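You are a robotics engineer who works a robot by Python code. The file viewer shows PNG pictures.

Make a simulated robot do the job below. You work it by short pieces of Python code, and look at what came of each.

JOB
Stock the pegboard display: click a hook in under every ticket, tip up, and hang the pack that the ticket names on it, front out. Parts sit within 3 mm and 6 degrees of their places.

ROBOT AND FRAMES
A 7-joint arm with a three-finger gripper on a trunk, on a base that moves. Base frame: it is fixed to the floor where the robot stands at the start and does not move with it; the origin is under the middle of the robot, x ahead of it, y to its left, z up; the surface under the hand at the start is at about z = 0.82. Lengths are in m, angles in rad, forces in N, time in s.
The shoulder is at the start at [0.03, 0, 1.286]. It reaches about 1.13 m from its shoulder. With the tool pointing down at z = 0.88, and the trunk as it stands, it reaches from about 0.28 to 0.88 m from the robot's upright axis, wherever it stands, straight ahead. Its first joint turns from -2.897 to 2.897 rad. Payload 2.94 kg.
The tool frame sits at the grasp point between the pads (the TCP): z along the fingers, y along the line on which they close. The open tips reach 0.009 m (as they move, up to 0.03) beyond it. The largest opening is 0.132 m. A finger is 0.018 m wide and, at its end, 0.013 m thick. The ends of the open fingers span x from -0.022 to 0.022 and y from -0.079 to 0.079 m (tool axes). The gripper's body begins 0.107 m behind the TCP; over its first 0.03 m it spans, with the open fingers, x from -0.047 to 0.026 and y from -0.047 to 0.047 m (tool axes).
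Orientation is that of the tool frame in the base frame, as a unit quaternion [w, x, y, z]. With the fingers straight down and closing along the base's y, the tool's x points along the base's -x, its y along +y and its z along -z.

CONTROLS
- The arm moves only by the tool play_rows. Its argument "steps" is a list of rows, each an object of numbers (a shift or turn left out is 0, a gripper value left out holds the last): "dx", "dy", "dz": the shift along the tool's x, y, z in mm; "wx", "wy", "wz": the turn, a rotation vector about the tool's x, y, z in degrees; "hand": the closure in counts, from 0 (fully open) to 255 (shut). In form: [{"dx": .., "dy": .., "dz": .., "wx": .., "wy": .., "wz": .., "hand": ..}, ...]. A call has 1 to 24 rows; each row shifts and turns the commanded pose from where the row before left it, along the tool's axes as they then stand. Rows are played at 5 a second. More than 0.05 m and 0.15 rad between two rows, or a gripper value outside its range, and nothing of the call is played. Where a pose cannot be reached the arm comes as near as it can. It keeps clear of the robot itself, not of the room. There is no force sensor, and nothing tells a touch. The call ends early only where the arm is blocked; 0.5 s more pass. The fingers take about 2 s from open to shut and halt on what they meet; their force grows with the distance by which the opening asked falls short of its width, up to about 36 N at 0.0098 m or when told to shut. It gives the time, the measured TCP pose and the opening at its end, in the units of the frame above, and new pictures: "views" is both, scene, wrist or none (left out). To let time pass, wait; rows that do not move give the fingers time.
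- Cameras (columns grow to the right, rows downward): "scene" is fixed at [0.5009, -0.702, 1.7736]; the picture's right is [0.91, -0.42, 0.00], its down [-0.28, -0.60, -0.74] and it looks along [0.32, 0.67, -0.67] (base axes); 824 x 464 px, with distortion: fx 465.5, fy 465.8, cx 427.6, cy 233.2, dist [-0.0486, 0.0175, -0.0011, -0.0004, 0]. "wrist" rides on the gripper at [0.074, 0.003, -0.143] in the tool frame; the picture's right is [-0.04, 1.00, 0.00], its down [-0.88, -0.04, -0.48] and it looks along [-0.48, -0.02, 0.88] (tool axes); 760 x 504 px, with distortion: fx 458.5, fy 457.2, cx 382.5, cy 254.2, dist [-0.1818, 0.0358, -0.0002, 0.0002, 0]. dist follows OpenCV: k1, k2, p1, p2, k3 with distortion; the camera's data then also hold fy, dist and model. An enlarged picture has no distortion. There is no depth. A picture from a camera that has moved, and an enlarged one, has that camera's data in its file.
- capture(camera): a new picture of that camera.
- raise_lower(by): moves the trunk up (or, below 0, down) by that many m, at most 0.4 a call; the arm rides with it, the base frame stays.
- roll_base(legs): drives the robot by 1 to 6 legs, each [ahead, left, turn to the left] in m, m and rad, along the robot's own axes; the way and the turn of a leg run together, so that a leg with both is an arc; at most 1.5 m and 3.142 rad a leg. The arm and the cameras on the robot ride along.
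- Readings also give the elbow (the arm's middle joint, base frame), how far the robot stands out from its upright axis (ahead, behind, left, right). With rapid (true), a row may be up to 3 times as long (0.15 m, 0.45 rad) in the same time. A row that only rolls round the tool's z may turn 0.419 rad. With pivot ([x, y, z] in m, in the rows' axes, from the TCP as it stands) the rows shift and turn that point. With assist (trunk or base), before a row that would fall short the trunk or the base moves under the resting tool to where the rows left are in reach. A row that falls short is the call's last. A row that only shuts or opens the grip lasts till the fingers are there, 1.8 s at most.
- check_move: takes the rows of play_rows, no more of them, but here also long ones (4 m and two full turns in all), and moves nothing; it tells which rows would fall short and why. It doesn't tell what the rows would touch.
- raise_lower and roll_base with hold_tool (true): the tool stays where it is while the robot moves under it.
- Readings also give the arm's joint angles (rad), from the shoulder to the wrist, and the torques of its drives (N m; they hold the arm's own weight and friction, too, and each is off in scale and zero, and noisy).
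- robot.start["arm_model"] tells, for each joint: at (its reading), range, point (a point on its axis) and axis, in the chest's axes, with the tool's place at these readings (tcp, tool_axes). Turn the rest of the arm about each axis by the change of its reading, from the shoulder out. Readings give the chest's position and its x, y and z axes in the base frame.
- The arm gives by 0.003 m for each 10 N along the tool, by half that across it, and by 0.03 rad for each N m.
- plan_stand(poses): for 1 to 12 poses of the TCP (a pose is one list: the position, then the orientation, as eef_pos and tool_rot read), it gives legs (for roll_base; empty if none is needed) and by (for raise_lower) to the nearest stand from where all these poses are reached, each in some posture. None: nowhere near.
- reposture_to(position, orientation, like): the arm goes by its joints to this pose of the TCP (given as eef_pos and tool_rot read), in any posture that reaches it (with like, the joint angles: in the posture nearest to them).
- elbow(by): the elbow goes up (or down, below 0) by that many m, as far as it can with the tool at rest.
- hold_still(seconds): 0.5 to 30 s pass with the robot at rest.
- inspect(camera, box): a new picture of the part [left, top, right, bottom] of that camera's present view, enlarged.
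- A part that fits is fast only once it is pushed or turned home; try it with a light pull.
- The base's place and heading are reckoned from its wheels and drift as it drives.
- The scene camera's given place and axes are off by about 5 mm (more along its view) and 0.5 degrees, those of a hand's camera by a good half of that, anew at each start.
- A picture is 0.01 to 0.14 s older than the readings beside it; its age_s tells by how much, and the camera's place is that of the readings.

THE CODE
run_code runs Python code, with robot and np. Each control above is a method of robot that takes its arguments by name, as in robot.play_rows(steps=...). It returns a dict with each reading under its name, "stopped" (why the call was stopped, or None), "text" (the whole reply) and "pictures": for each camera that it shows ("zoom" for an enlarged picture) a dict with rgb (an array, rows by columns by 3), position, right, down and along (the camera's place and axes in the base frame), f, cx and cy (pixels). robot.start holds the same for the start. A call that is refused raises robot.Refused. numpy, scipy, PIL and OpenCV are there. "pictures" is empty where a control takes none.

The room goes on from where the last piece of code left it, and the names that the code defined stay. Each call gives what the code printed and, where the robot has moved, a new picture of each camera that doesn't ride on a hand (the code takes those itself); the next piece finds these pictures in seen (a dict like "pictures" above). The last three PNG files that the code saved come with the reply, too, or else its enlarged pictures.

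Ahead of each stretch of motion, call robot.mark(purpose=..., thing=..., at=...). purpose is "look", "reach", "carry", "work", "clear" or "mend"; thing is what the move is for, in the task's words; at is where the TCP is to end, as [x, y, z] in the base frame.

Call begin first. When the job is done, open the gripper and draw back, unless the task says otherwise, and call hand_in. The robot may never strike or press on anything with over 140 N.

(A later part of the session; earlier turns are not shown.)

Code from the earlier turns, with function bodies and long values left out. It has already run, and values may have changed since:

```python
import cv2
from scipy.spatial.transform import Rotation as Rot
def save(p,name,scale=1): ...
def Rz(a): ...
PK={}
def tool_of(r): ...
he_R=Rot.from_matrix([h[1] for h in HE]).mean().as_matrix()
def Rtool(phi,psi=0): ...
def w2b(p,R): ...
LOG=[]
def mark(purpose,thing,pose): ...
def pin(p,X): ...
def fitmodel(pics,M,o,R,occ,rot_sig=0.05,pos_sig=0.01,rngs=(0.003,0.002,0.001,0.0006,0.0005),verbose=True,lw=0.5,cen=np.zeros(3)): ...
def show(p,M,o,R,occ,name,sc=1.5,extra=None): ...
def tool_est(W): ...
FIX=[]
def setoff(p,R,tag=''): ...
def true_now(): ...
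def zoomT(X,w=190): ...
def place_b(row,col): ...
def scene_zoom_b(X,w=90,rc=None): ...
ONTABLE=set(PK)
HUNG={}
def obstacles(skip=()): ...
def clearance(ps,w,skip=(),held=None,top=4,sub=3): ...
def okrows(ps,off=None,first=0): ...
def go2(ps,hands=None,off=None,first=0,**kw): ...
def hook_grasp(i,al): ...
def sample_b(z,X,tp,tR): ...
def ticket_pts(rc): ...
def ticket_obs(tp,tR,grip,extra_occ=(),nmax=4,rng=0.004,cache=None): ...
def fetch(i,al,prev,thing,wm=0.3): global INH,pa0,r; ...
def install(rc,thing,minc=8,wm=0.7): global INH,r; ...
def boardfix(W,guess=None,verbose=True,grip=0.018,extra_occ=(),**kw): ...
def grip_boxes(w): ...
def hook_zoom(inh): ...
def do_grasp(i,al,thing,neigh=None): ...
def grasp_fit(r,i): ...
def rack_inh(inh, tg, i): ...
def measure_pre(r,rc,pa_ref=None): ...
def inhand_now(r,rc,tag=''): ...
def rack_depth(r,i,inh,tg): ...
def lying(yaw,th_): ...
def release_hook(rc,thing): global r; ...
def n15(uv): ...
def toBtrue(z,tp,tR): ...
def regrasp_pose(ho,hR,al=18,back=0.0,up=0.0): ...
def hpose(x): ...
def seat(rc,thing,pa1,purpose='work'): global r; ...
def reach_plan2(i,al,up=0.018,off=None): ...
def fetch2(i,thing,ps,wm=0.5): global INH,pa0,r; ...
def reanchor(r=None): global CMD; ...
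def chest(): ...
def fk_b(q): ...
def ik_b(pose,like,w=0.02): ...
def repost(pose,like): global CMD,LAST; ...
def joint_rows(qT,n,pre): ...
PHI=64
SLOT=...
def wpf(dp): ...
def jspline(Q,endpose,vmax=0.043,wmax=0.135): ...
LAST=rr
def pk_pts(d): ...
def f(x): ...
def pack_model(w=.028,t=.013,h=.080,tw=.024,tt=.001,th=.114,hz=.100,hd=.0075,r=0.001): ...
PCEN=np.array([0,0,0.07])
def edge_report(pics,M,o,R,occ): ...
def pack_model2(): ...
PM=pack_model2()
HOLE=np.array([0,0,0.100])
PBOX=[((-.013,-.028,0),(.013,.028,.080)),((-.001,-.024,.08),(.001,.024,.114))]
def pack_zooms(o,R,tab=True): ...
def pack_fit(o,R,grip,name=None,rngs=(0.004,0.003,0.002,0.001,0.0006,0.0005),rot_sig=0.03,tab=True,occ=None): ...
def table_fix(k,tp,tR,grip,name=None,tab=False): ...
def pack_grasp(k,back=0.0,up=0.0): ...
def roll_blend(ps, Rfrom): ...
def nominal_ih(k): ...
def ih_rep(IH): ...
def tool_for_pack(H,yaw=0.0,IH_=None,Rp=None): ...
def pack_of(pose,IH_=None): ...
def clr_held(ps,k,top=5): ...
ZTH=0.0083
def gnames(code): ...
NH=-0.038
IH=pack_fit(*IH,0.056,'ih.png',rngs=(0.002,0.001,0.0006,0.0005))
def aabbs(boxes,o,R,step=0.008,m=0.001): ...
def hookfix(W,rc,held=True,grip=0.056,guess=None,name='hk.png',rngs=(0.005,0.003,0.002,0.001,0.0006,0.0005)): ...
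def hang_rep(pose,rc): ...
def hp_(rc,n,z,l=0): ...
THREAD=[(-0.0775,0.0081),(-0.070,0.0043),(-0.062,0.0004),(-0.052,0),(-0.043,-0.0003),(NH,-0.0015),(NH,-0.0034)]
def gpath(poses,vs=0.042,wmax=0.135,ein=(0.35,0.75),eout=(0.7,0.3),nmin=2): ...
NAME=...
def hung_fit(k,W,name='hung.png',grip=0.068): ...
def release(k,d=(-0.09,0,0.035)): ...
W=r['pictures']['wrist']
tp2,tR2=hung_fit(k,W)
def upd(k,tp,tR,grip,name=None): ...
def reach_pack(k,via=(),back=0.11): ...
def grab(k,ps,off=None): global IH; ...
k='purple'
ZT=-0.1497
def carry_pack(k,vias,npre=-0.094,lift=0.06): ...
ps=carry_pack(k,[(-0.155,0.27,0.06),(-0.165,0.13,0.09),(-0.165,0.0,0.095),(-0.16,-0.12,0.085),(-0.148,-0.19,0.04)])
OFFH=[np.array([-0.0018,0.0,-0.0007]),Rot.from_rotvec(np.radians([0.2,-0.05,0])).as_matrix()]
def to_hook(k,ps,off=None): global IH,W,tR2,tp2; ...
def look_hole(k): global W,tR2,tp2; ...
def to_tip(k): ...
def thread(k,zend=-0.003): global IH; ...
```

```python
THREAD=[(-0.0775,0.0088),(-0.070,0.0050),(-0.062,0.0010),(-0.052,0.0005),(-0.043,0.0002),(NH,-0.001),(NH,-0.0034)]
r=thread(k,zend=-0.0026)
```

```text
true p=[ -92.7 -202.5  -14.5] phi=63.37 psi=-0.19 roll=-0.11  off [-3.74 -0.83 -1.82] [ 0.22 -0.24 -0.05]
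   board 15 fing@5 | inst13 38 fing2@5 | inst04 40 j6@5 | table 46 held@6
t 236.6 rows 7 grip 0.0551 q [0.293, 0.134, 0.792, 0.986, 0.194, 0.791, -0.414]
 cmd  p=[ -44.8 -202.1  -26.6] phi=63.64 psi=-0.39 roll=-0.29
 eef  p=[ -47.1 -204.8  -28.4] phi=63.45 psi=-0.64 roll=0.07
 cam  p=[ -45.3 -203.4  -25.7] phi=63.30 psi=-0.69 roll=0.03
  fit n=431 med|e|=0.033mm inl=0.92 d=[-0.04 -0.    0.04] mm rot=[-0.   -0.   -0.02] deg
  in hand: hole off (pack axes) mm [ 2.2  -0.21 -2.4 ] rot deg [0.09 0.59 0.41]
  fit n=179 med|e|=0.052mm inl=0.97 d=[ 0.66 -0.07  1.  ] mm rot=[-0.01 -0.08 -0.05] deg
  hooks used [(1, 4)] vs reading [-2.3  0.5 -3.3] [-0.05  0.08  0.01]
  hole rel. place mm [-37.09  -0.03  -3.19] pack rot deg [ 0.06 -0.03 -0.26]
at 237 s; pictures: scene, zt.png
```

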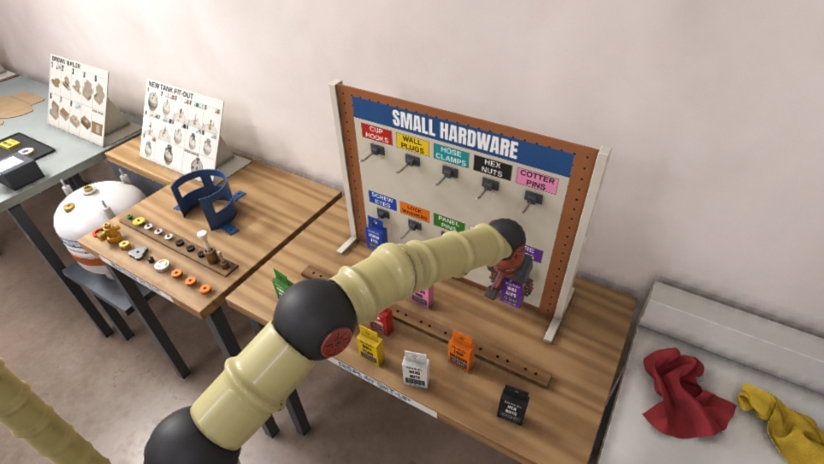

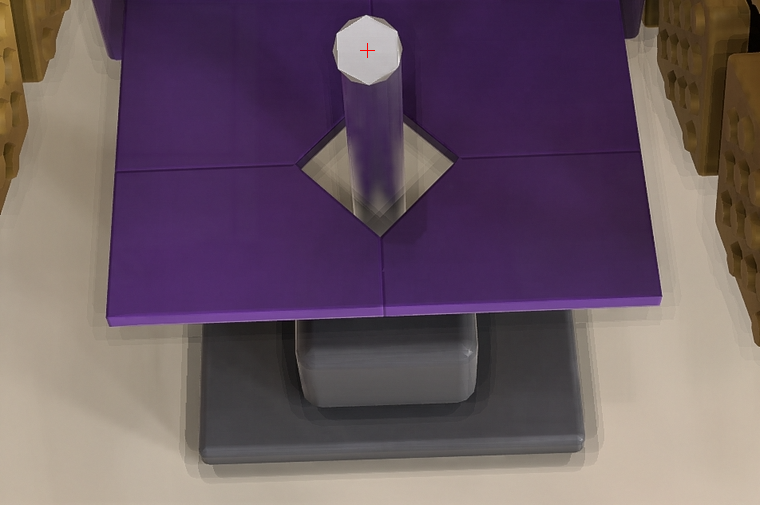

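```python
def let_go(k,d=(-0.09,0,0.035)):
    global tp2,tR2,W
    setoff(tp2,tR2,'hung '+k);r=release(k,d);W=r['pictures']['wrist'];save(W,'w.png',1.5)
    tp2,tR2=hung_fit(k,W);setoff(tp2,tR2,'retreat '+k);return r
r=let_go(k,(-0.09,0,0.05))
def above(k,d,ang):
    p,R=pack_grasp(k);a=np.radians(ang);return p+Rz(PK[k][2])@np.array([-np.sin(a),0,np.cos(a)])*d,R
def reach_pack(k,via=(),d=0.115,ang=26):
    g=pack_grasp(k);wp=[true_now()]+list(via)+[above(k,d,ang),above(k,0.06,ang),g]
    ps=gpath(wp,vs=[0.042]*(1+len(via))+[0.032,0.028,0.026])
    print('  rows',len(ps),'| others:',clearance([true_now()]+ps,0.074,skip=(k,),top=5))
    sk=[x for x in obstacles() if x!=k]
    print('  to the pack by row',[clearance([p_],0.074,skip=sk,top=1).split()[1] for p_ in ps]);print('  ',okrows(ps))
    print(np.round([p_[0] for p_ in ps],3).T)
    return ps
k='white';ps=reach_pack(k,via=[(np.array([-0.22,-0.165,0.058]),Rtool(PHI,8)),(np.array([-0.30,-0.11,0.062]),Rtool(PHI,16))],ang=0,d=0.11)
```

```text
true p=[ -47.6 -202.9  -29. ] phi=63.38 psi=-0.68 roll=-0.02  off [-2.78 -0.79 -2.46] [ 0.28 -0.26 -0.29]
  retreat 5 purple 6 thumb@0 | board 15 fing@0 | inst14 25 fing2@0 | inst13 33 fing2@0 | inst04 40 j6@0
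t 238.9 rows 6 grip 0.0685 q [0.34, -0.124, 0.833, 1.187, 0.216, 0.817, -0.468]
 cmd  p=[-134.8 -202.1   23.4] phi=63.63 psi=-0.41 roll=-0.27
 eef  p=[-133.7 -202.6   22.2] phi=63.45 psi=-0.64 roll=0.07
 cam  p=[-133.3 -202.9   21.9] phi=63.45 psi=-0.67 roll=0.06
  fit n=176 med|e|=0.045mm inl=0.99 d=[-0.3  -1.73  1.27] mm rot=[ 0.01  0.05 -0.07] deg
  hooks used [(1, 4)] vs reading [-3.1  1.7 -0.8] [-0.07 -0.05 -0.01]
  fit n=592 med|e|=0.002mm inl=1.00 d=[-2.35 -0.03  0.32] mm rot=[-0.13 -0.58 -0.4 ] deg
  hung purple hole rel. place [-39.8   0.   -3.8] rot [-0.1 -0.6 -0.4]
 true p=[-136.3 -201.1   21.2] phi=63.40 psi=-0.68 roll=-0.01  off [-1.53  0.98 -2.26] [ 0.3  -0.24 -0.3 ]
  rows 12 | others: yellow 33 fing2@11 | table 34 fing@12 | inst14 46 fing@0 | orange 52 thumb@12 | inst13 52 fing2@0
  to the pack by row ['156', '137', '110', '84', '69', '57', '38', '15', '12', '9', '9', '9']
   (True, 'every row is in reach')
[[-0.148 -0.174 -0.209 -0.244 -0.277 -0.312 -0.335 -0.335 -0.335 -0.335
  -0.335 -0.335]
 [-0.197 -0.187 -0.171 -0.149 -0.124 -0.105 -0.097 -0.097 -0.097 -0.097
  -0.097 -0.097]
 [ 0.029  0.043  0.056  0.06   0.062  0.058  0.034  0.003 -0.025 -0.052
  -0.07  -0.078]]
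at 239 s; pictures: scene, w.png, hung.png
```

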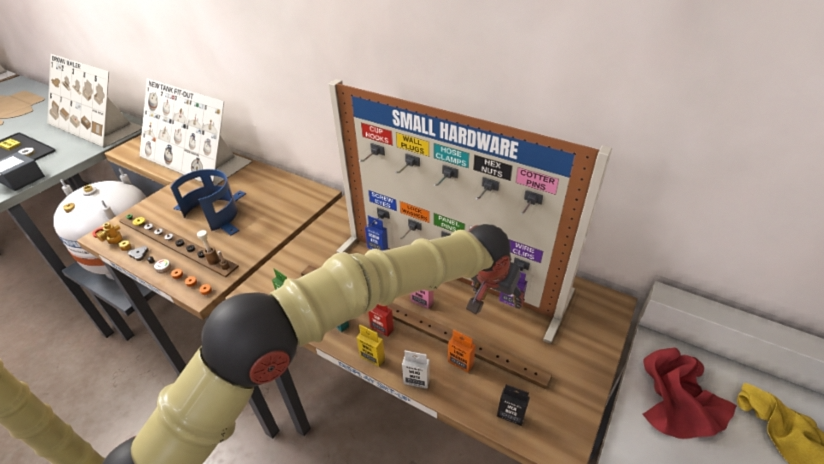

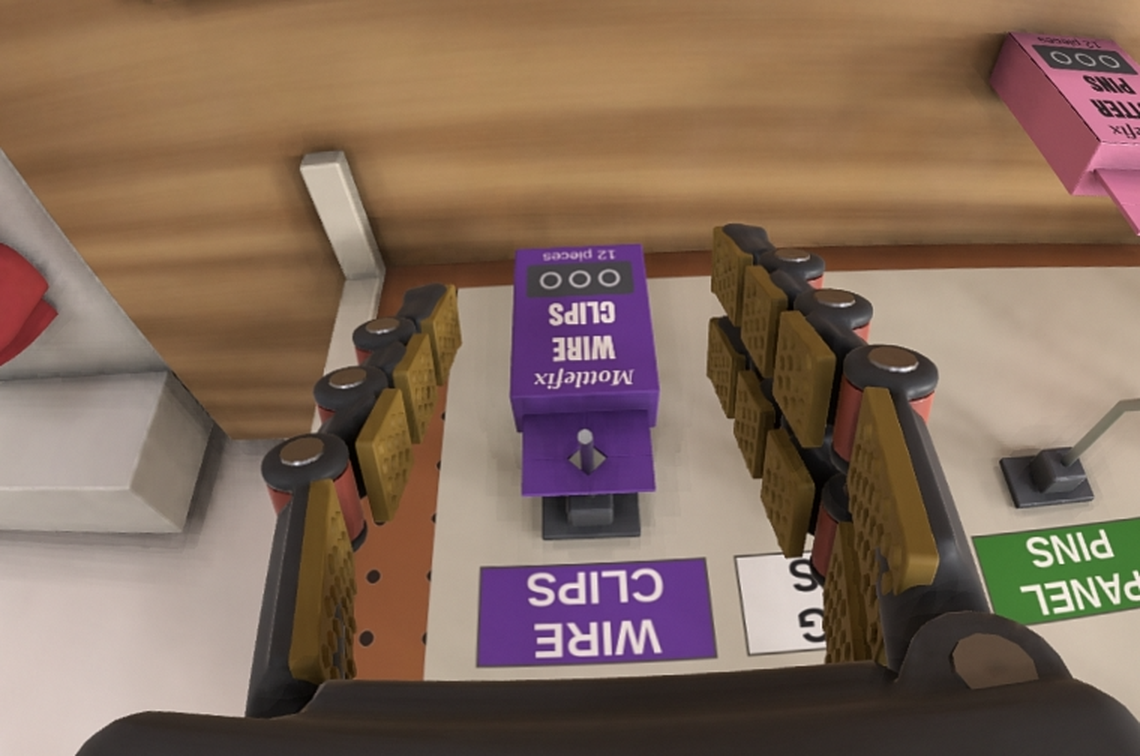

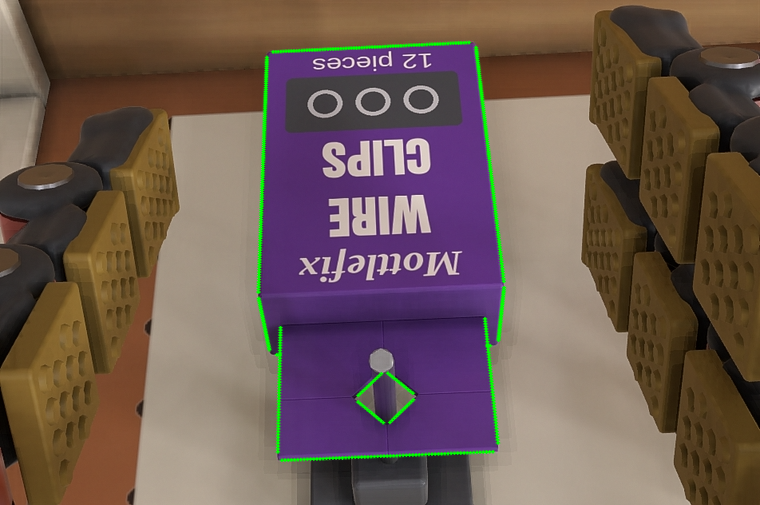

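```python
def scene_pack(k,name=None):
    o=np.r_[PK[k][:2],ZT];z=scene_zoom_b(o+[0,0,0.055],137)
    o2,R2=fitmodel([z],PM,o,Rz(PK[k][2]),[],rot_sig=0.03,pos_sig=0.003,rngs=(0.005,0.003,0.002,0.001),cen=PCEN)
    C=o2+R2@PCEN;cam=z['position'];C2=cam+(C-cam)*(ZT+0.07-cam[2])/(C[2]-cam[2]);rv=Rot.from_matrix(R2).as_rotvec()
    print(k,np.round(C2[:2]*1000,1),np.round(np.degrees(rv),1),'was',np.round(PK[k][:2]*1000,1),round(np.degrees(PK[k][2]),1))
    return show(z,PM,o2,R2,[],None,sc=1),np.r_[C2[:2],rv[2]]
res={kk:scene_pack(kk) for kk in('white','orange','black','yellow')}
save(np.vstack([np.hstack([res['white'][0],res['orange'][0]]),np.hstack([res['black'][0],res['yellow'][0]])]),'sp.png')
```

```text
fit n=403 med|e|=0.014mm inl=0.95 d=[-0.59  0.62 -0.95] mm rot=[-0.03 -0.01 -0.44] deg
white [-328.4  -94.1] [-0.  -0.  17.2] was [-327.1  -94.1] 17.7
  fit n=406 med|e|=0.014mm inl=0.90 d=[-0.69  0.27 -0.71] mm rot=[-0.07 -0.1  -0.97] deg
orange [-236.4 -160.6] [-0.1 -0.1 -3. ] was [-235.3 -160.7] -2.0
  fit n=385 med|e|=0.003mm inl=0.97 d=[ 2.46  0.43 -5.83] mm rot=[ 0.07  0.26 -0.1 ] deg
black [-301.6 -314.9] [0.1 0.3 6.1] was [-300.7 -315. ] 6.2
  fit n=411 med|e|=0.005mm inl=0.93 d=[-0.25  0.82 -0.37] mm rot=[-0.02 -0.03 -1.42] deg
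yellow [-326.5   29.8] [-0. -0.  0.] was [-326.1   29.2] 1.5
at 239 s; pictures: sp.png
```

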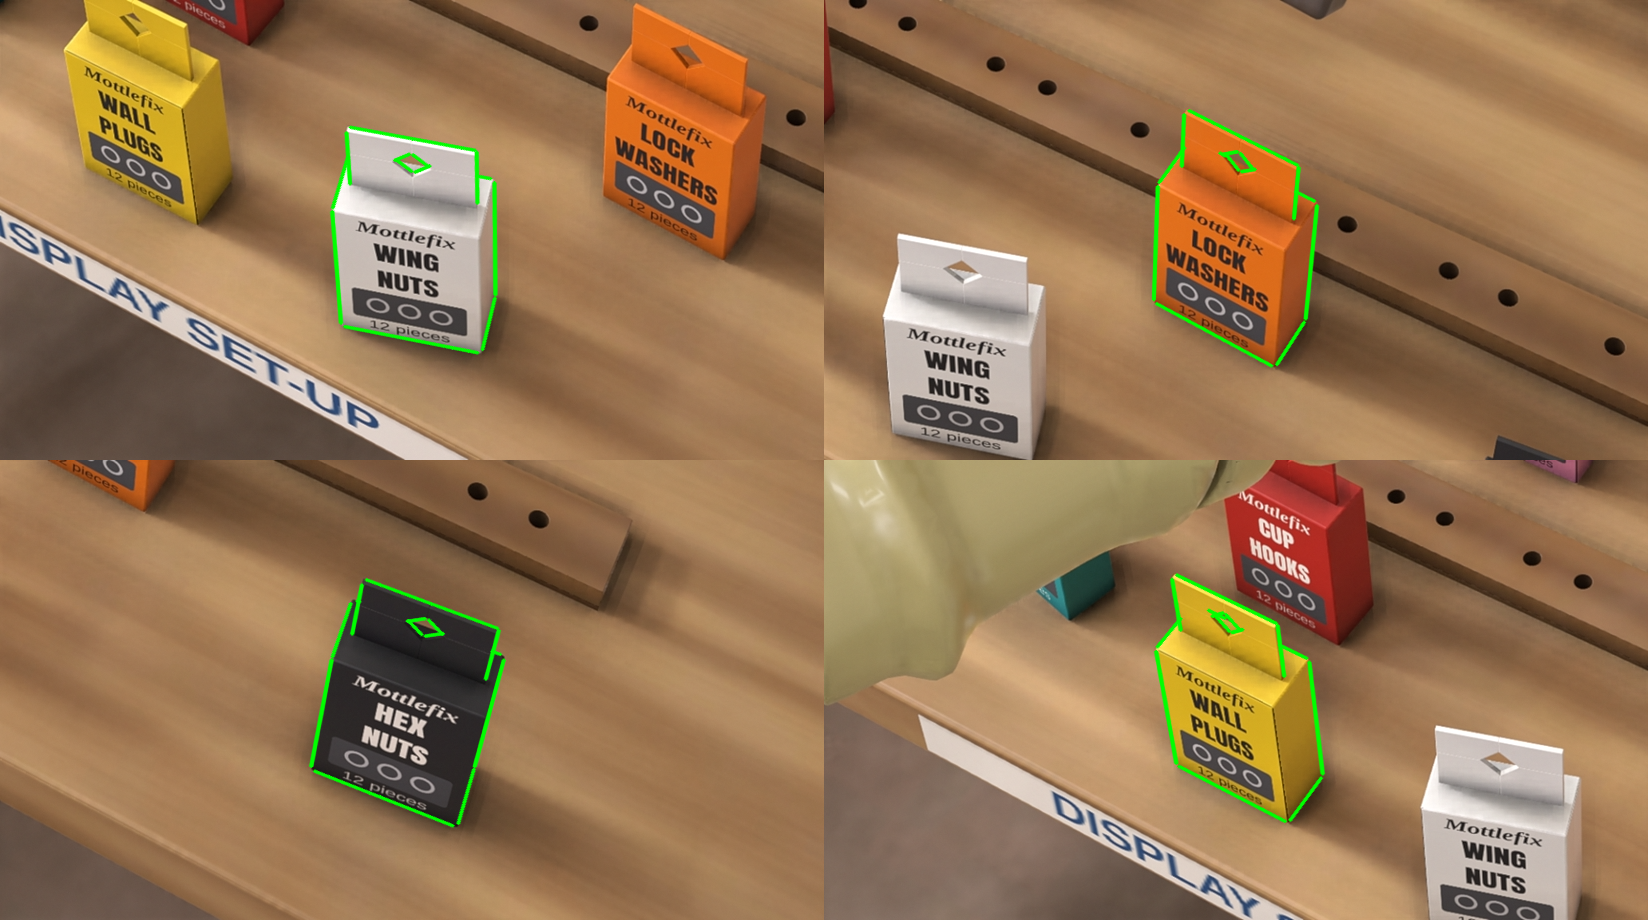

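```python
for kk in res: PK[kk]=res[kk][1]
k='white';ps=reach_pack(k,via=[(np.array([-0.22,-0.165,0.058]),Rtool(PHI,8)),(np.array([-0.30,-0.11,0.062]),Rtool(PHI,16))],ang=0,d=0.11)
OFFG=[np.array([-0.0025,-0.0008,-0.001]),Rot.from_rotvec(np.radians([0.25,-0.15,-0.1])).as_matrix()]
r=grab(k,ps,off=OFFG)
ps=carry_pack(k,[(-0.30,-0.092,0.07),(-0.235,-0.092,0.088),(-0.17,-0.098,0.055)])
```

```text
rows 12 | others: yellow 34 fing2@11 | table 34 fing@12 | inst14 46 fing@0 | inst13 52 fing2@0 | orange 52 thumb@12
  to the pack by row ['156', '138', '111', '85', '69', '57', '38', '15', '12', '9', '9', '9']
   (True, 'every row is in reach')
[[-0.148 -0.174 -0.209 -0.244 -0.277 -0.313 -0.336 -0.337 -0.337 -0.337
  -0.337 -0.337]
 [-0.197 -0.187 -0.171 -0.149 -0.124 -0.105 -0.097 -0.097 -0.097 -0.097
  -0.097 -0.097]
 [ 0.029  0.043  0.056  0.06   0.062  0.058  0.034  0.004 -0.025 -0.052
  -0.07  -0.078]]
t 243.2 rows 13 grip 0.0551 q [0.353, -0.658, 1.051, 1.77, 0.459, 0.672, -0.997]
 cmd  p=[-334.1  -95.8  -76.8] phi=64.20 psi=17.30 roll=-0.12
 eef  p=[-335.3  -97.5  -77.6] phi=64.16 psi=17.30 roll=0.11
 cam  p=[-334.6  -97.4  -76.9] phi=64.19 psi=17.19 roll=0.14
  fit n=430 med|e|=0.005mm inl=0.92 d=[ 0.35 -0.12  0.36] mm rot=[0.06 0.52 0.09] deg
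  in hand: hole off (pack axes) mm [ 0.63 -0.15  0.36] rot deg [0.06 0.52 0.09]
  rows 12 (True, 'every row is in reach')
   orange 24 held@4 | inst13 31 held@7 | pink 43 fing2@7 | yellow 58 fing@0 | rack 58 held@7 | table 59 held@7
   start: yellow 42 fing2@1 | orange 55 thumb@2 | red 99 fing@2
   end: inst13 15 held@2 | purple 41 thumb2@2 | pink 42 fing2@2 | inst12 52 fing2@2
[[-0.328 -0.328 -0.323 -0.303 -0.267 -0.228 -0.192 -0.161 -0.14  -0.116
  -0.1   -0.094]
 [-0.094 -0.094 -0.093 -0.092 -0.092 -0.092 -0.096 -0.099 -0.101 -0.102
  -0.102 -0.102]
 [-0.035 -0.006  0.034  0.067  0.083  0.087  0.071  0.047  0.02   0.009
   0.008  0.008]]
at 243 s; pictures: scene, w.png, ih.png
```

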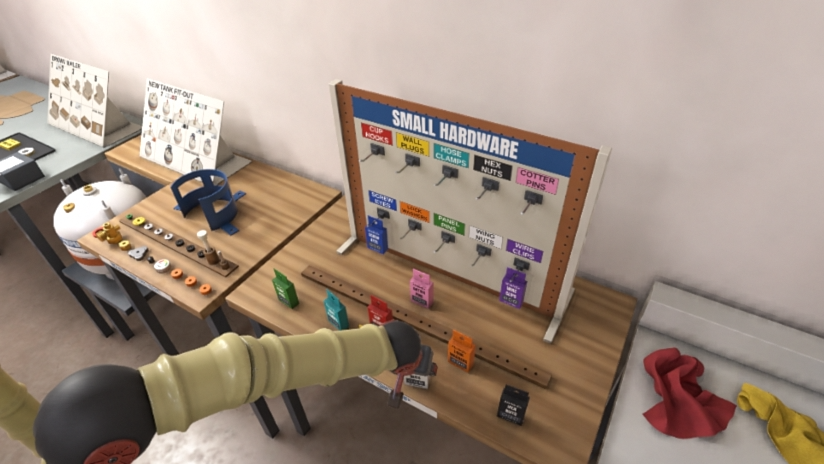

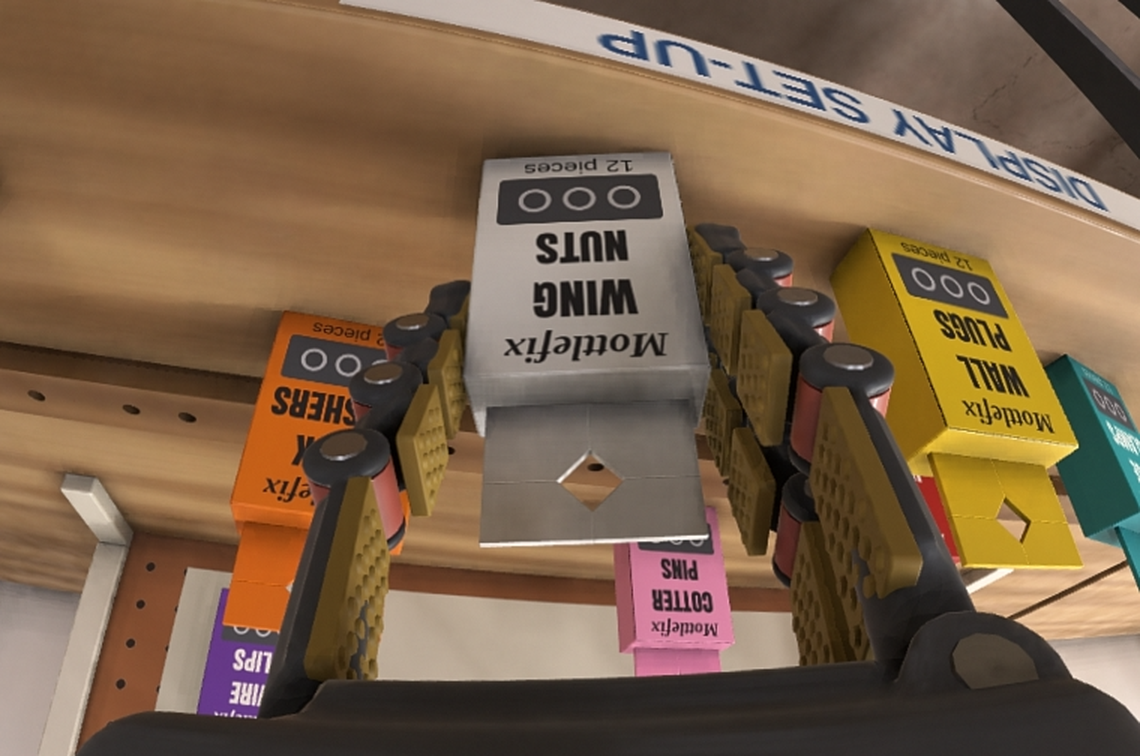

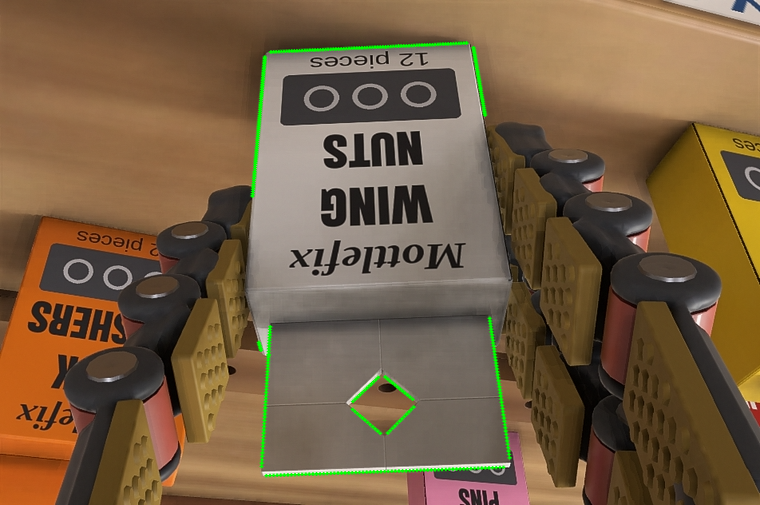

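```python
SL=0.0081/0.0145
def online(n): return 0.0081+(-0.0765-n)*SL
def carry_pack(k,vias,npre=-0.087,lift=0.06):
    rc=SLOT[k];H0,Rp0=pack_of(true_now());y0=np.degrees(PK[k][2]);Pl=place_b(*rc)
    pts=[H0+[0,0,lift]]+[np.array(v,float) for v in vias]+[Pl+[npre-0.04,0,online(npre-0.04)],Pl+[npre,0,online(npre)]]
    d=np.r_[0,np.cumsum([np.linalg.norm(pts[i+1]-pts[i]) for i in range(len(pts)-2)])];yw=list(y0*(1-d/d[-1]))+[0]
    wp=[true_now()]+[tool_for_pack(p_,y_) for p_,y_ in zip(pts,yw)]
    ps=gpath(wp,vs=[0.042]*(len(wp)-2)+[0.028,0.018]);print('  rows',len(ps),okrows(ps))
    print('  ',clearance(ps[2:-3],0.056,skip=(k,),held=(IH,PBOX),top=6));print('   start:',clearance([true_now()]+ps[:3],0.056,skip=(k,'table'),held=(IH,PBOX),top=3));print('   end:',clearance(ps[-4:],0.056,skip=(k,),held=(IH,PBOX),top=4))
    print(np.round([pack_of(p_)[0] for p_ in ps],3).T)
    return ps
def offh(rc):
    l=place_b(*rc)[1];t=(0.2032-l)/0.4064
    return [np.array([-0.0012,-0.0005,-0.0005])*(1-t)+np.array([-0.0036,-0.0008,-0.0022])*t,Rot.from_rotvec(np.radians([0.22,-0.2,-0.1])).as_matrix()]
def lineerr(k):
    H=pack_of((tp2,tR2))[0]-place_b(*SLOT[k]);print('  off the tip line: l %.1f z %.1f mm'%(H[1]*1000,(H[2]-online(H[0]))*1000))
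try:
    tq,tQ=tool_est(LAST['pictures']['wrist']);table_fix('yellow',*true_now(),0.056)
except Exception as ex: print(ex)
ps=carry_pack(k,[(-0.30,-0.086,0.072),(-0.235,-0.08,0.092),(-0.17,-0.094,0.068)])
r=to_hook(k,ps,offh(SLOT[k]));lineerr(k)
```

```text
fit n=165 med|e|=0.002mm inl=0.99 d=[-1.09  1.28  1.08] mm rot=[ 0.21 -0.22  0.17] deg
   yellow [-326.6   30.6 -148.9] [ 0.22 -0.22  0.21] was [-326.5   29.8] 0.0
  rows 12 (True, 'every row is in reach')
   orange 35 held@4 | inst13 35 held@6 | pink 53 fing@6 | yellow 58 fing@0 | inst12 59 fing2@6 | inst14 66 thumb2@6
   start: yellow 42 fing2@1 | orange 55 thumb@2 | red 99 fing@2
   end: inst13 8 held@3 | purple 36 thumb2@3 | pink 42 fing2@3 | inst12 51 fing2@3
[[-0.328 -0.328 -0.322 -0.301 -0.263 -0.222 -0.184 -0.151 -0.126 -0.105
  -0.092 -0.087]
 [-0.094 -0.094 -0.092 -0.086 -0.081 -0.081 -0.091 -0.098 -0.102 -0.102
  -0.102 -0.102]
 [-0.035 -0.003  0.037  0.072  0.088  0.091  0.075  0.055  0.036  0.023
   0.016  0.014]]
t 245.9 rows 12 grip 0.0551 q [0.154, -0.045, 0.789, 1.229, 0.119, 0.714, -0.253]
 cmd  p=[ -93.  -100.7  -12.8] phi=63.66 psi=-0.04 roll=-0.20
 eef  p=[ -93.5 -104.4  -14.8] phi=63.87 psi=0.11 roll=-0.23
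 cam  p=[ -92.3 -104.5  -14.6] phi=63.67 psi=0.01 roll=-0.22
  fit n=432 med|e|=0.043mm inl=0.91 d=[ 0.11 -0.02 -0.08] mm rot=[0.02 0.08 0.04] deg
  in hand: hole off (pack axes) mm [ 0.78 -0.18  0.28] rot deg [0.08 0.61 0.13]
  fit n=102 med|e|=0.001mm inl=1.00 d=[-0.22 -0.92 -1.88] mm rot=[ 0.   -0.   -0.02] deg
  hooks used [(1, 3)] vs reading [-2.9  0.9 -1.8] [-0.02  0.   -0.  ]
  hole rel. place mm [-86.01  -2.08  12.06] pack rot deg [-0.16  0.28  0.14]
  off the tip line: l -2.1 z -1.4 mm
at 246 s; pictures: scene, w.png, hk.png, zt.png
```

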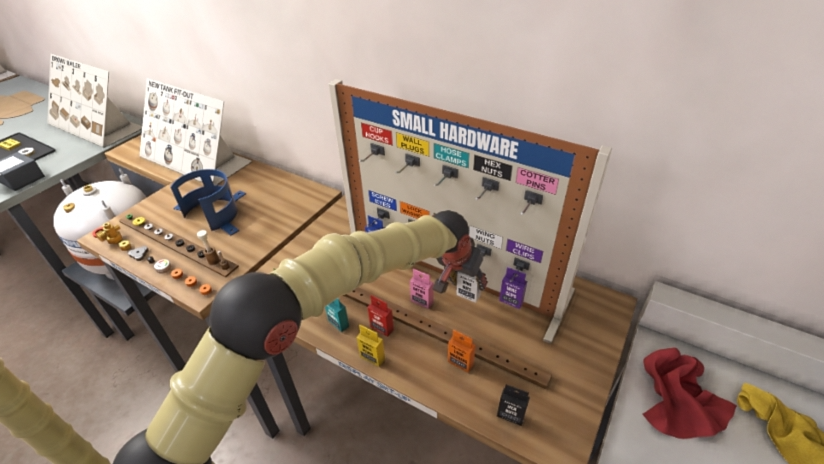

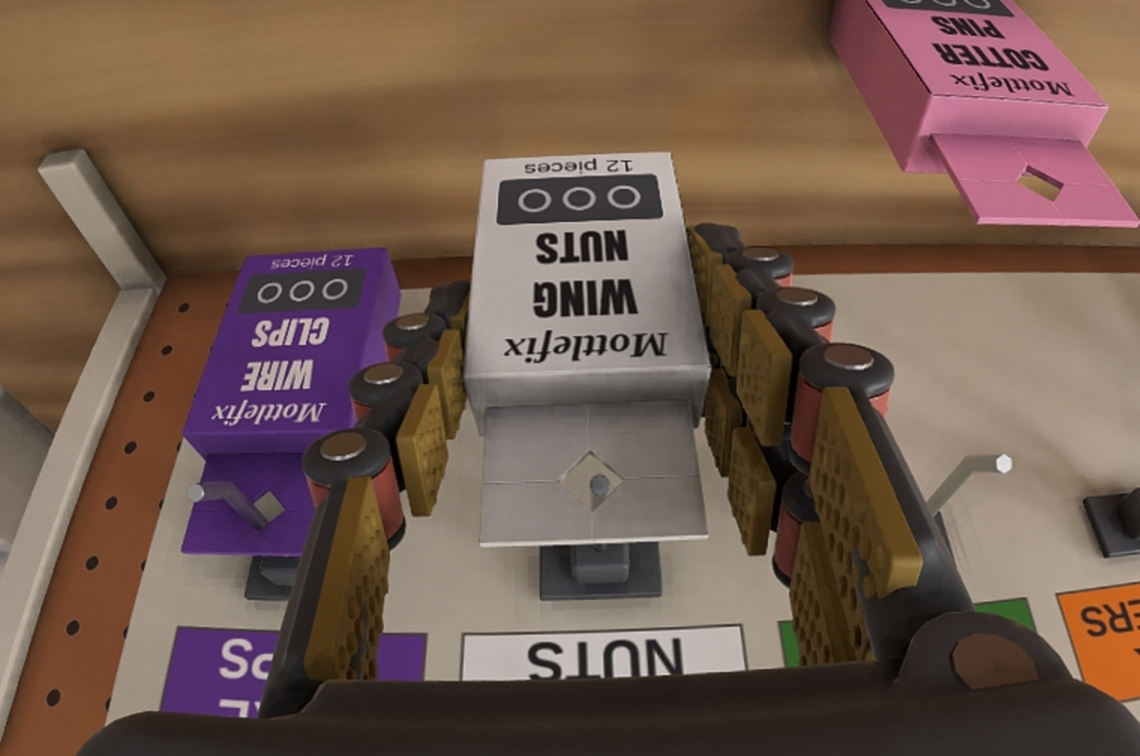

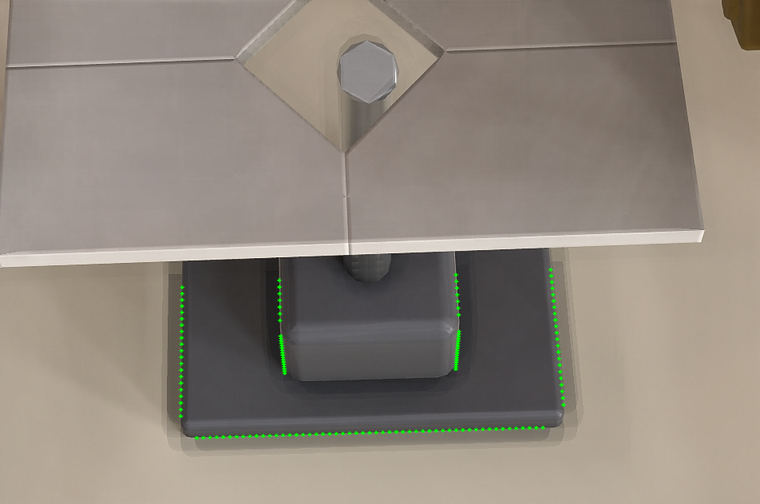

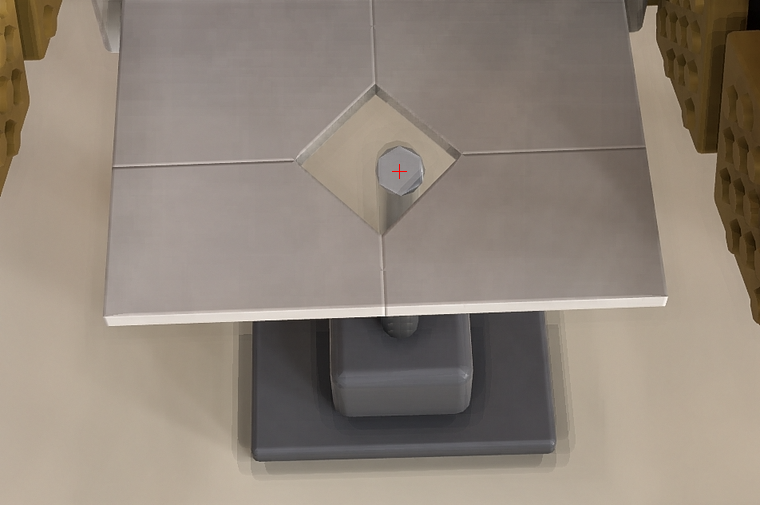

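```python
def thread(k,zend=-0.0026):
    global IH
    rc=SLOT[k];setoff(tp2,tR2,'tip '+k);H=pack_of(true_now())[0]-place_b(*rc);ps=[]
    n1=max(H[0]+0.002,-0.084)
    if n1<-0.0795: ps=[hp_(rc,n1,online(n1))]
    ps+=[hp_(rc,*a) for a in [(-0.078,0.0089),(-0.070,0.0046),(-0.062,0.0008),(-0.052,0.0004),(-0.043,0.0002),(NH,-0.001),(NH,zend)]]
    print('  ',clearance(ps,0.056,skip=(k,'inst%d%d'%rc),held=(IH,PBOX)))
    r=go2(ps);IH=pack_fit(*IH,0.056,None,rngs=(0.004,0.002,0.001,0.0006,0.0005));ih_rep(IH);look_hole(k);return r
upd('pink',tp2,tR2,0.056)
r=thread(k)
```

```text
fit n=406 med|e|=0.002mm inl=0.99 d=[ 0.06 -0.57 -0.22] mm rot=[-0.07 -0.04 -0.15] deg
   pink [-117.4   14.6 -149.9] [-0.07 -0.04 -0.01] was [-117.5   15.3] 0.1
 true p=[ -95.2 -103.6  -16.4] phi=63.67 psi=0.01 roll=-0.24  off [-2.26 -2.88 -3.57] [ 0.04 -0.01  0.  ]
   board 14 fing@7 | purple 24 thumb2@7 | inst12 38 fing2@6 | inst03 40 j6@6
t 248.0 rows 8 grip 0.0551 q [0.134, 0.068, 0.803, 1.079, 0.105, 0.73, -0.213]
 cmd  p=[-44.8 -98.6 -27.5] phi=63.39 psi=-0.18 roll=-0.04
 eef  p=[ -46.4 -100.3  -27.5] phi=63.30 psi=-0.38 roll=0.08
 cam  p=[-45.8 -99.9 -27.9] phi=63.25 psi=-0.52 roll=0.07
  fit n=420 med|e|=0.009mm inl=0.91 d=[ 0.23  0.04 -0.12] mm rot=[-0.04  0.14 -0.06] deg
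  in hand: hole off (pack axes) mm [ 1.08 -0.12  0.16] rot deg [0.03 0.74 0.08]
  fit n=263 med|e|=0.048mm inl=0.96 d=[-1.   -2.39 -0.4 ] mm rot=[-0.1   0.04 -0.01] deg
  hooks used [(1, 3), (1, 4)] vs reading [-1.6  0.8 -2.2] [-0.01 -0.04  0.1 ]
  hole rel. place mm [-38.18   2.31  -1.7 ] pack rot deg [ 0.08 -0.05 -0.34]
at 248 s; pictures: scene, zt.png
```

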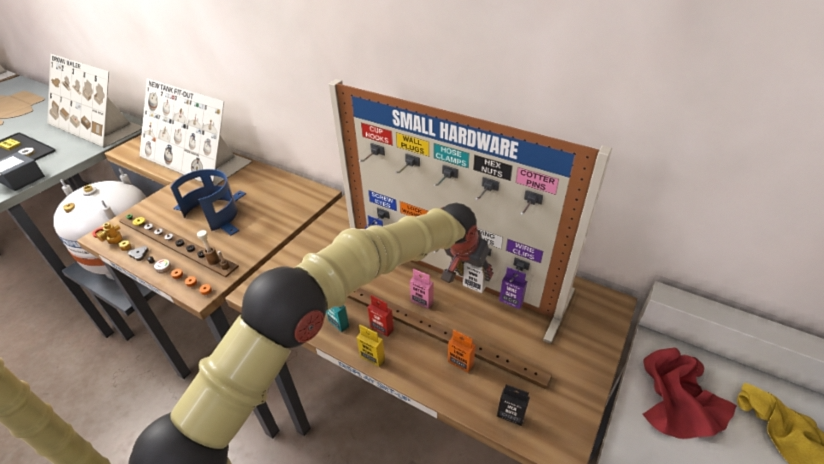

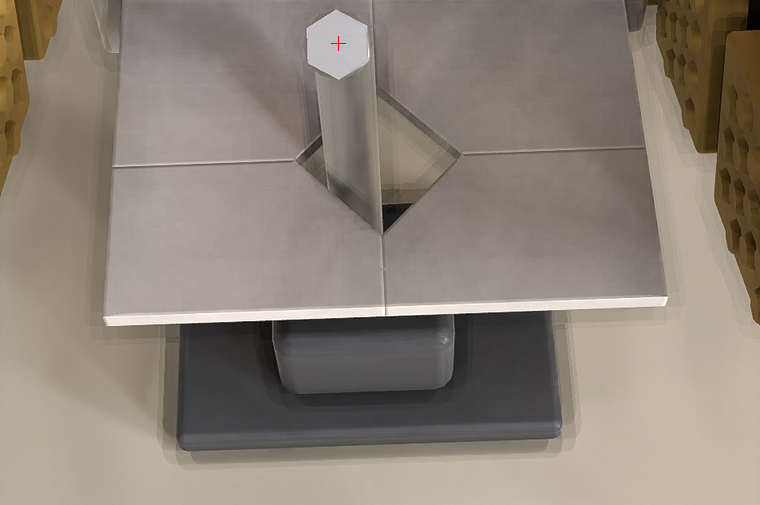

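```python
def release(k,d=(-0.09,0,0.035)):
    rc=SLOT[k];p,R=true_now();H=pack_of((p,R))[0]-place_b(*rc);e=np.array([0,-H[1],-0.0036-H[2]]);pre=[]
    if abs(e[1])>0.0012 or e[2]<-0.0015: print('  settle by',np.round(e*750,1));p=p+e*0.75;pre=[(p,R)]
    HUNG[k]=place_b(*rc)+[H[0]-0.002,0,-0.0041]-HOLE
    ps=gpath([(p,R),(p+d,R)],vs=0.034);print('  retreat',len(ps),clearance([(p,R)]+ps,0.068,top=5))
    mark('clear',NAME[k]+' pack',ps[-1])
    return go2(pre+[(p,R)]+ps,[None]*len(pre)+[124]+[None]*len(ps))
r=let_go(k,(-0.09,0,0.05))
upd('pink',tp2,tR2,0.068)
k='pink';ps=reach_pack(k,via=[(np.array([-0.165,-0.05,0.035]),Rtool(PHI,0))],ang=20,d=0.112)
```

```text
true p=[-47.5 -99.1 -30.1] phi=63.21 psi=-0.42 roll=0.05  off [-2.65 -0.53 -2.58] [ 0.17 -0.19 -0.28]
  settle by [ 0.  -1.8 -1.5]
  retreat 5 white 5 thumb2@0 | board 14 fing@0 | purple 18 thumb2@1 | inst13 26 fing2@0 | inst12 33 fing2@0
t 250.2 rows 7 grip 0.0673 q [0.159, -0.194, 0.829, 1.29, 0.117, 0.757, -0.244]
 cmd  p=[-134.8 -100.4   21. ] phi=63.37 psi=-0.28 roll=0.11
 eef  p=[-136.9 -101.3   21.5] phi=63.33 psi=-0.41 roll=-0.02
 cam  p=[-134.9  -99.1   21.6] phi=63.34 psi=-0.49 roll=0.01
  fit n=177 med|e|=0.041mm inl=0.99 d=[-1.55 -2.12 -0.11] mm rot=[-0.01  0.   -0.03] deg
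  hooks used [(1, 3)] vs reading [-2.7  0.4 -1.7] [-0.03 -0.    0.01]
  fit n=594 med|e|=0.049mm inl=0.80 d=[ 1.14 -0.04  0.07] mm rot=[-0.14 -0.46 -0.48] deg
  hung white hole rel. place [-39.5   0.   -4. ] rot [-0.1 -0.5 -0.5]
 true p=[-137.6  -98.8   19.9] phi=63.33 psi=-0.48 roll=-0.02  off [-2.76  1.59 -1.04] [ 0.09 -0.07 -0.35]
  fit n=403 med|e|=0.002mm inl=0.99 d=[-0.13  0.16  0.23] mm rot=[-0.05  0.11 -0.02] deg
   pink [-117.7   14.7 -149.5] [-0.05  0.11 -0.03] was [-117.4   14.5] -0.0
  rows 10 | others: table 35 fing@10 | rack 39 fing@10 | red 43 cam@10 | inst13 47 fing@0 | inst12 49 fing@2
  to the pack by row ['46', '51', '54', '52', '36', '15', '12', '9', '9', '9']
   (True, 'every row is in reach')
[[-0.146 -0.161 -0.165 -0.165 -0.16  -0.151 -0.142 -0.134 -0.129 -0.126]
 [-0.09  -0.068 -0.032  0.001  0.015  0.015  0.015  0.015  0.015  0.015]
 [ 0.025  0.033  0.035  0.032  0.014 -0.01  -0.033 -0.056 -0.071 -0.078]]
at 250 s; pictures: scene, w.png, hung.png
```

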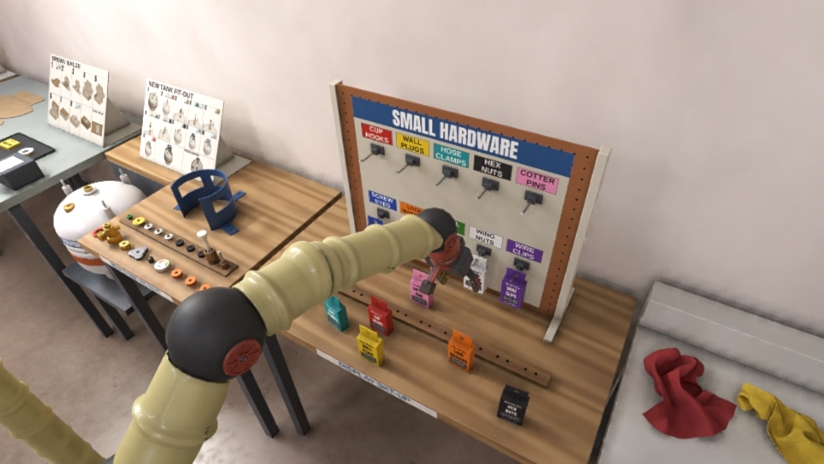

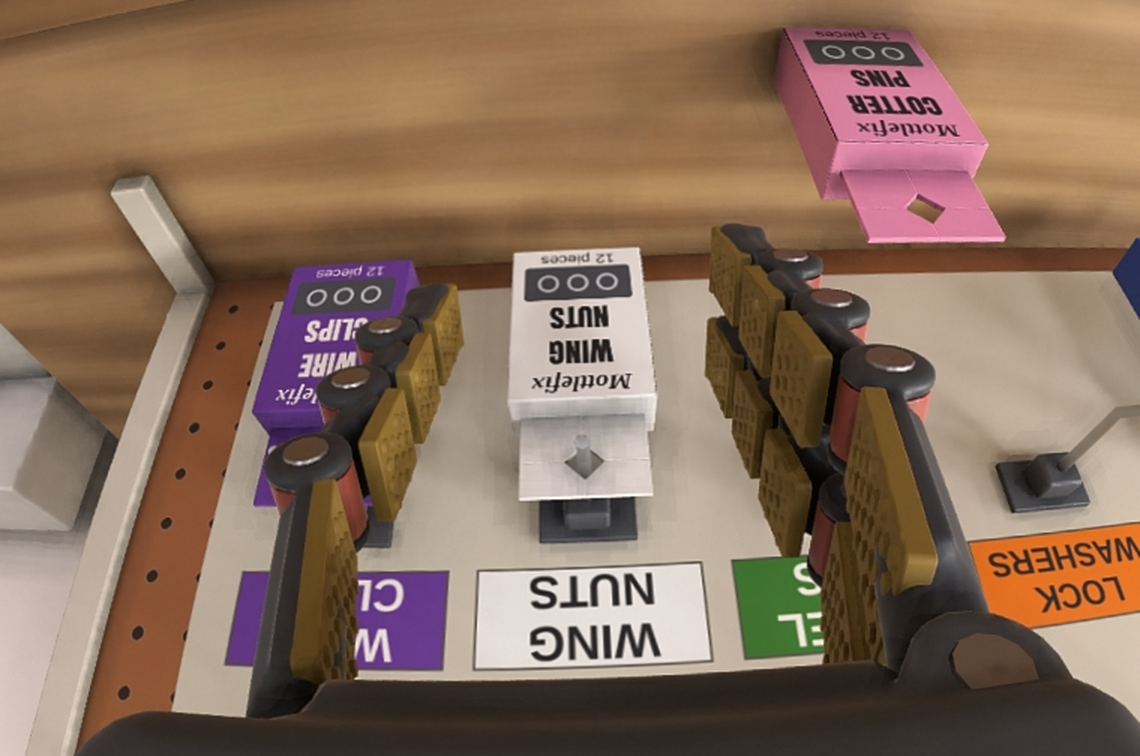

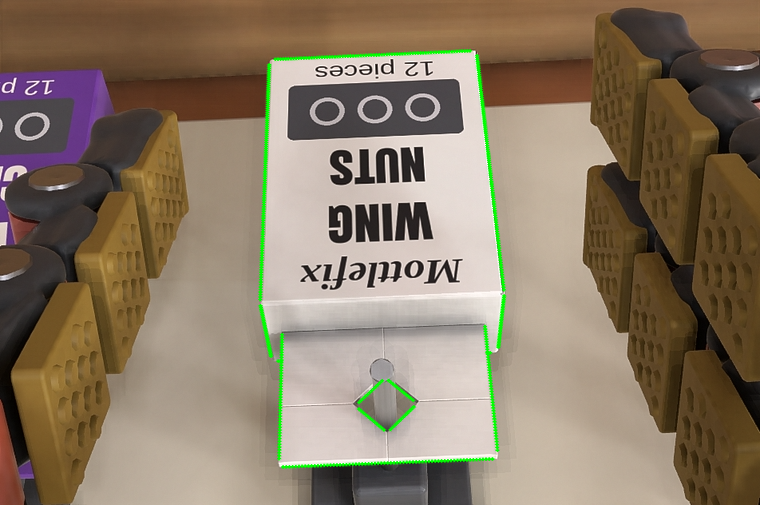

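```python
r=grab(k,ps,off=OFFG)
ps=carry_pack(k,[(-0.14,-0.03,0.085),(-0.158,-0.12,0.18),(-0.155,-0.185,0.235)],lift=0.05)
```

```text
t 253.4 rows 11 grip 0.0553 q [-0.049, -0.126, 0.906, 1.34, -0.014, 0.567, 0.033]
 cmd  p=[-123.7   15.5  -76.8] phi=64.08 psi=-0.22 roll=0.21
 eef  p=[-122.8   11.1  -79.2] phi=64.22 psi=0.19 roll=0.12
 cam  p=[-122.2   10.   -78.9] phi=64.10 psi=0.05 roll=0.02
  fit n=429 med|e|=0.052mm inl=0.93 d=[ 0.43 -0.04  2.66] mm rot=[0.27 0.62 0.37] deg
  in hand: hole off (pack axes) mm [ 0.76 -0.18  2.66] rot deg [0.27 0.62 0.37]
  rows 14 (True, 'every row is in reach')
   inst04 32 held@8 | inst12 32 held@0 | inst11 53 fing2@0 | inst03 56 fing2@8 | inst13 60 held@3 | white 68 thumb@0
   start: inst12 30 held@3 | rack 34 held@1 | red 43 cam@0
   end: inst04 7 held@3 | inst03 50 fing2@3 | board 62 fing@3 | post 84 thumb2@3
[[-0.118 -0.118 -0.124 -0.136 -0.144 -0.152 -0.157 -0.159 -0.158 -0.152
  -0.124 -0.103 -0.092 -0.088]
 [ 0.015  0.015  0.005 -0.018 -0.042 -0.069 -0.098 -0.128 -0.157 -0.19
  -0.203 -0.203 -0.203 -0.203]
 [-0.032 -0.002  0.037  0.069  0.101  0.131  0.16   0.188  0.216  0.237
   0.24   0.23   0.221  0.217]]
at 253 s; pictures: scene, w.png, ih.png
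```

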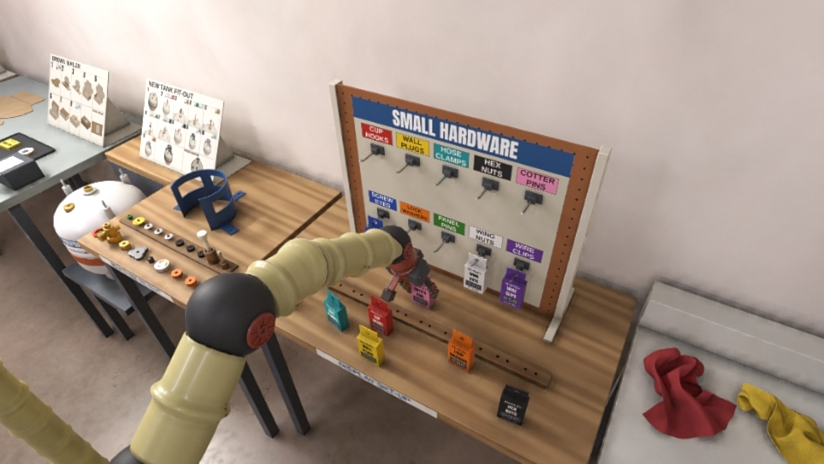

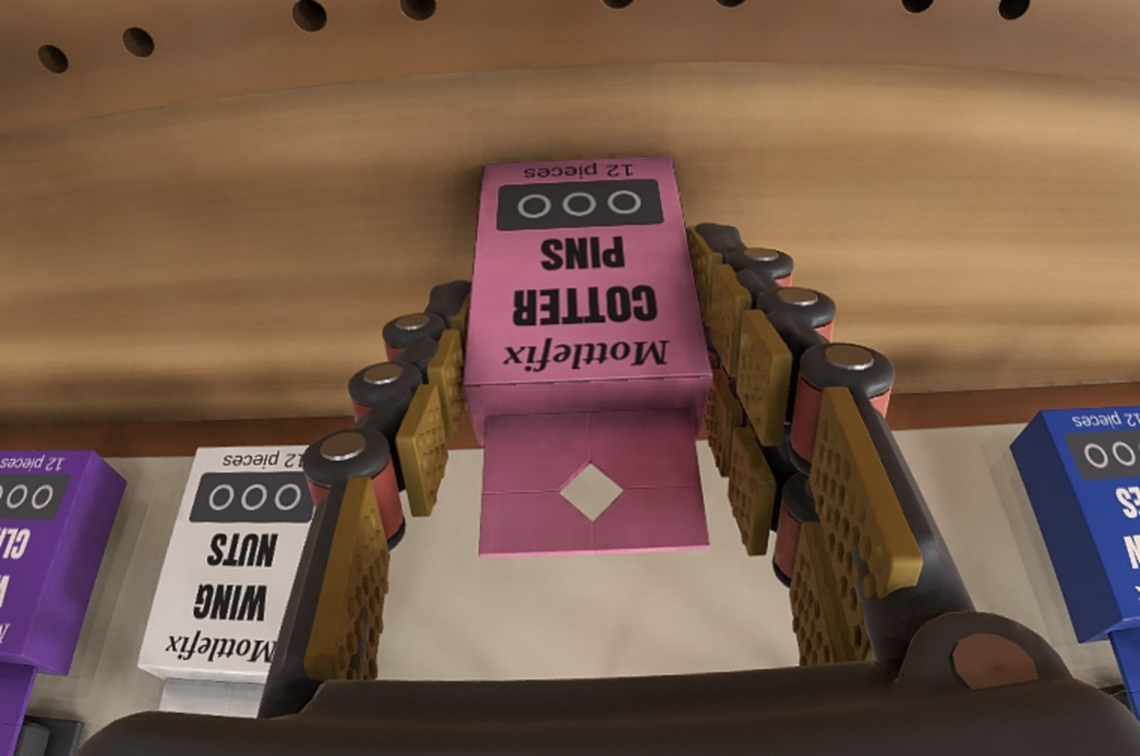

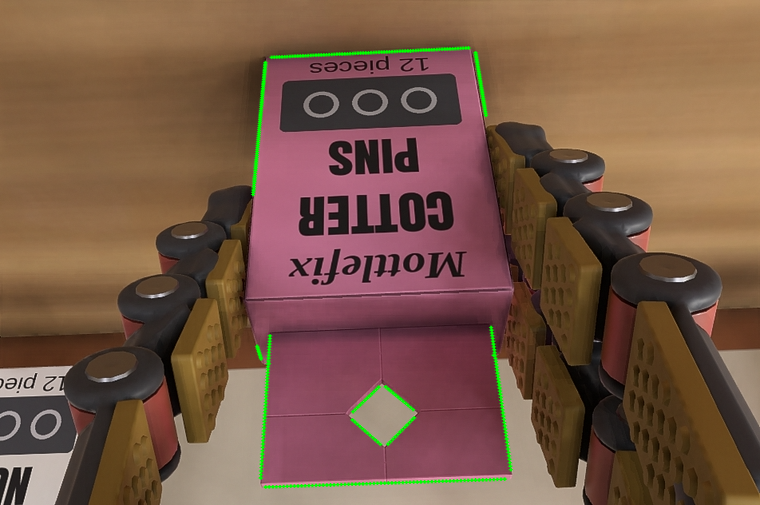

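```python
ps=carry_pack(k,[(-0.128,0.008,0.02),(-0.145,-0.035,0.09),(-0.16,-0.12,0.18),(-0.158,-0.185,0.235)],lift=0.025,npre=-0.088)
r=to_hook(k,ps,offh(SLOT[k]));lineerr(k)
```

```text
rows 14 (True, 'every row is in reach')
   inst04 33 held@8 | inst12 38 fing@1 | inst03 57 fing2@8 | inst11 59 fing2@0 | inst13 62 held@3 | white 74 thumb@0
   start: rack 34 held@0 | inst12 37 held@3 | red 43 cam@0
   end: inst04 8 held@2 | inst03 50 fing2@3 | board 63 fing@3 | post 85 thumb2@3
[[-0.118 -0.122 -0.133 -0.141 -0.148 -0.155 -0.159 -0.161 -0.16  -0.154
  -0.125 -0.104 -0.093 -0.089]
 [ 0.015  0.013  0.003 -0.019 -0.044 -0.071 -0.099 -0.129 -0.159 -0.192
  -0.203 -0.203 -0.203 -0.203]
 [-0.032 -0.002  0.036  0.07   0.102  0.132  0.161  0.189  0.218  0.238
   0.24   0.231  0.222  0.218]]
t 257.3 rows 14 grip 0.0553 q [0.314, 0.086, 0.497, 0.963, 0.159, 1.157, -0.365]
 cmd  p=[ -93.4 -202.3  189. ] phi=63.50 psi=-0.56 roll=-0.02
 eef  p=[ -95.7 -201.7  188.1] phi=63.47 psi=-0.42 roll=-0.10
 cam  p=[ -95.6 -201.   188.7] phi=63.49 psi=-0.50 roll=-0.16
  fit n=429 med|e|=0.026mm inl=0.92 d=[-0.02 -0.1   0.01] mm rot=[-0.23  0.02 -0.14] deg
  in hand: hole off (pack axes) mm [ 0.74 -0.16  2.66] rot deg [0.04 0.64 0.23]
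  fit n=1081 med|e|=0.096mm inl=0.81 d=[ 0.34 -0.9  -1.47] mm rot=[0.03 0.01 0.04] deg
  hooks used [(0, 4), (1, 3), (1, 2), (1, 1)] vs reading [-2.5  1.  -2.3] [ 0.04 -0.01 -0.03]
  hole rel. place mm [-89.03   2.95  14.01] pack rot deg [-0.08  0.12 -0.31]
  off the tip line: l 3.0 z -1.1 mm
at 257 s; pictures: scene, w.png, hk.png, zt.png
```

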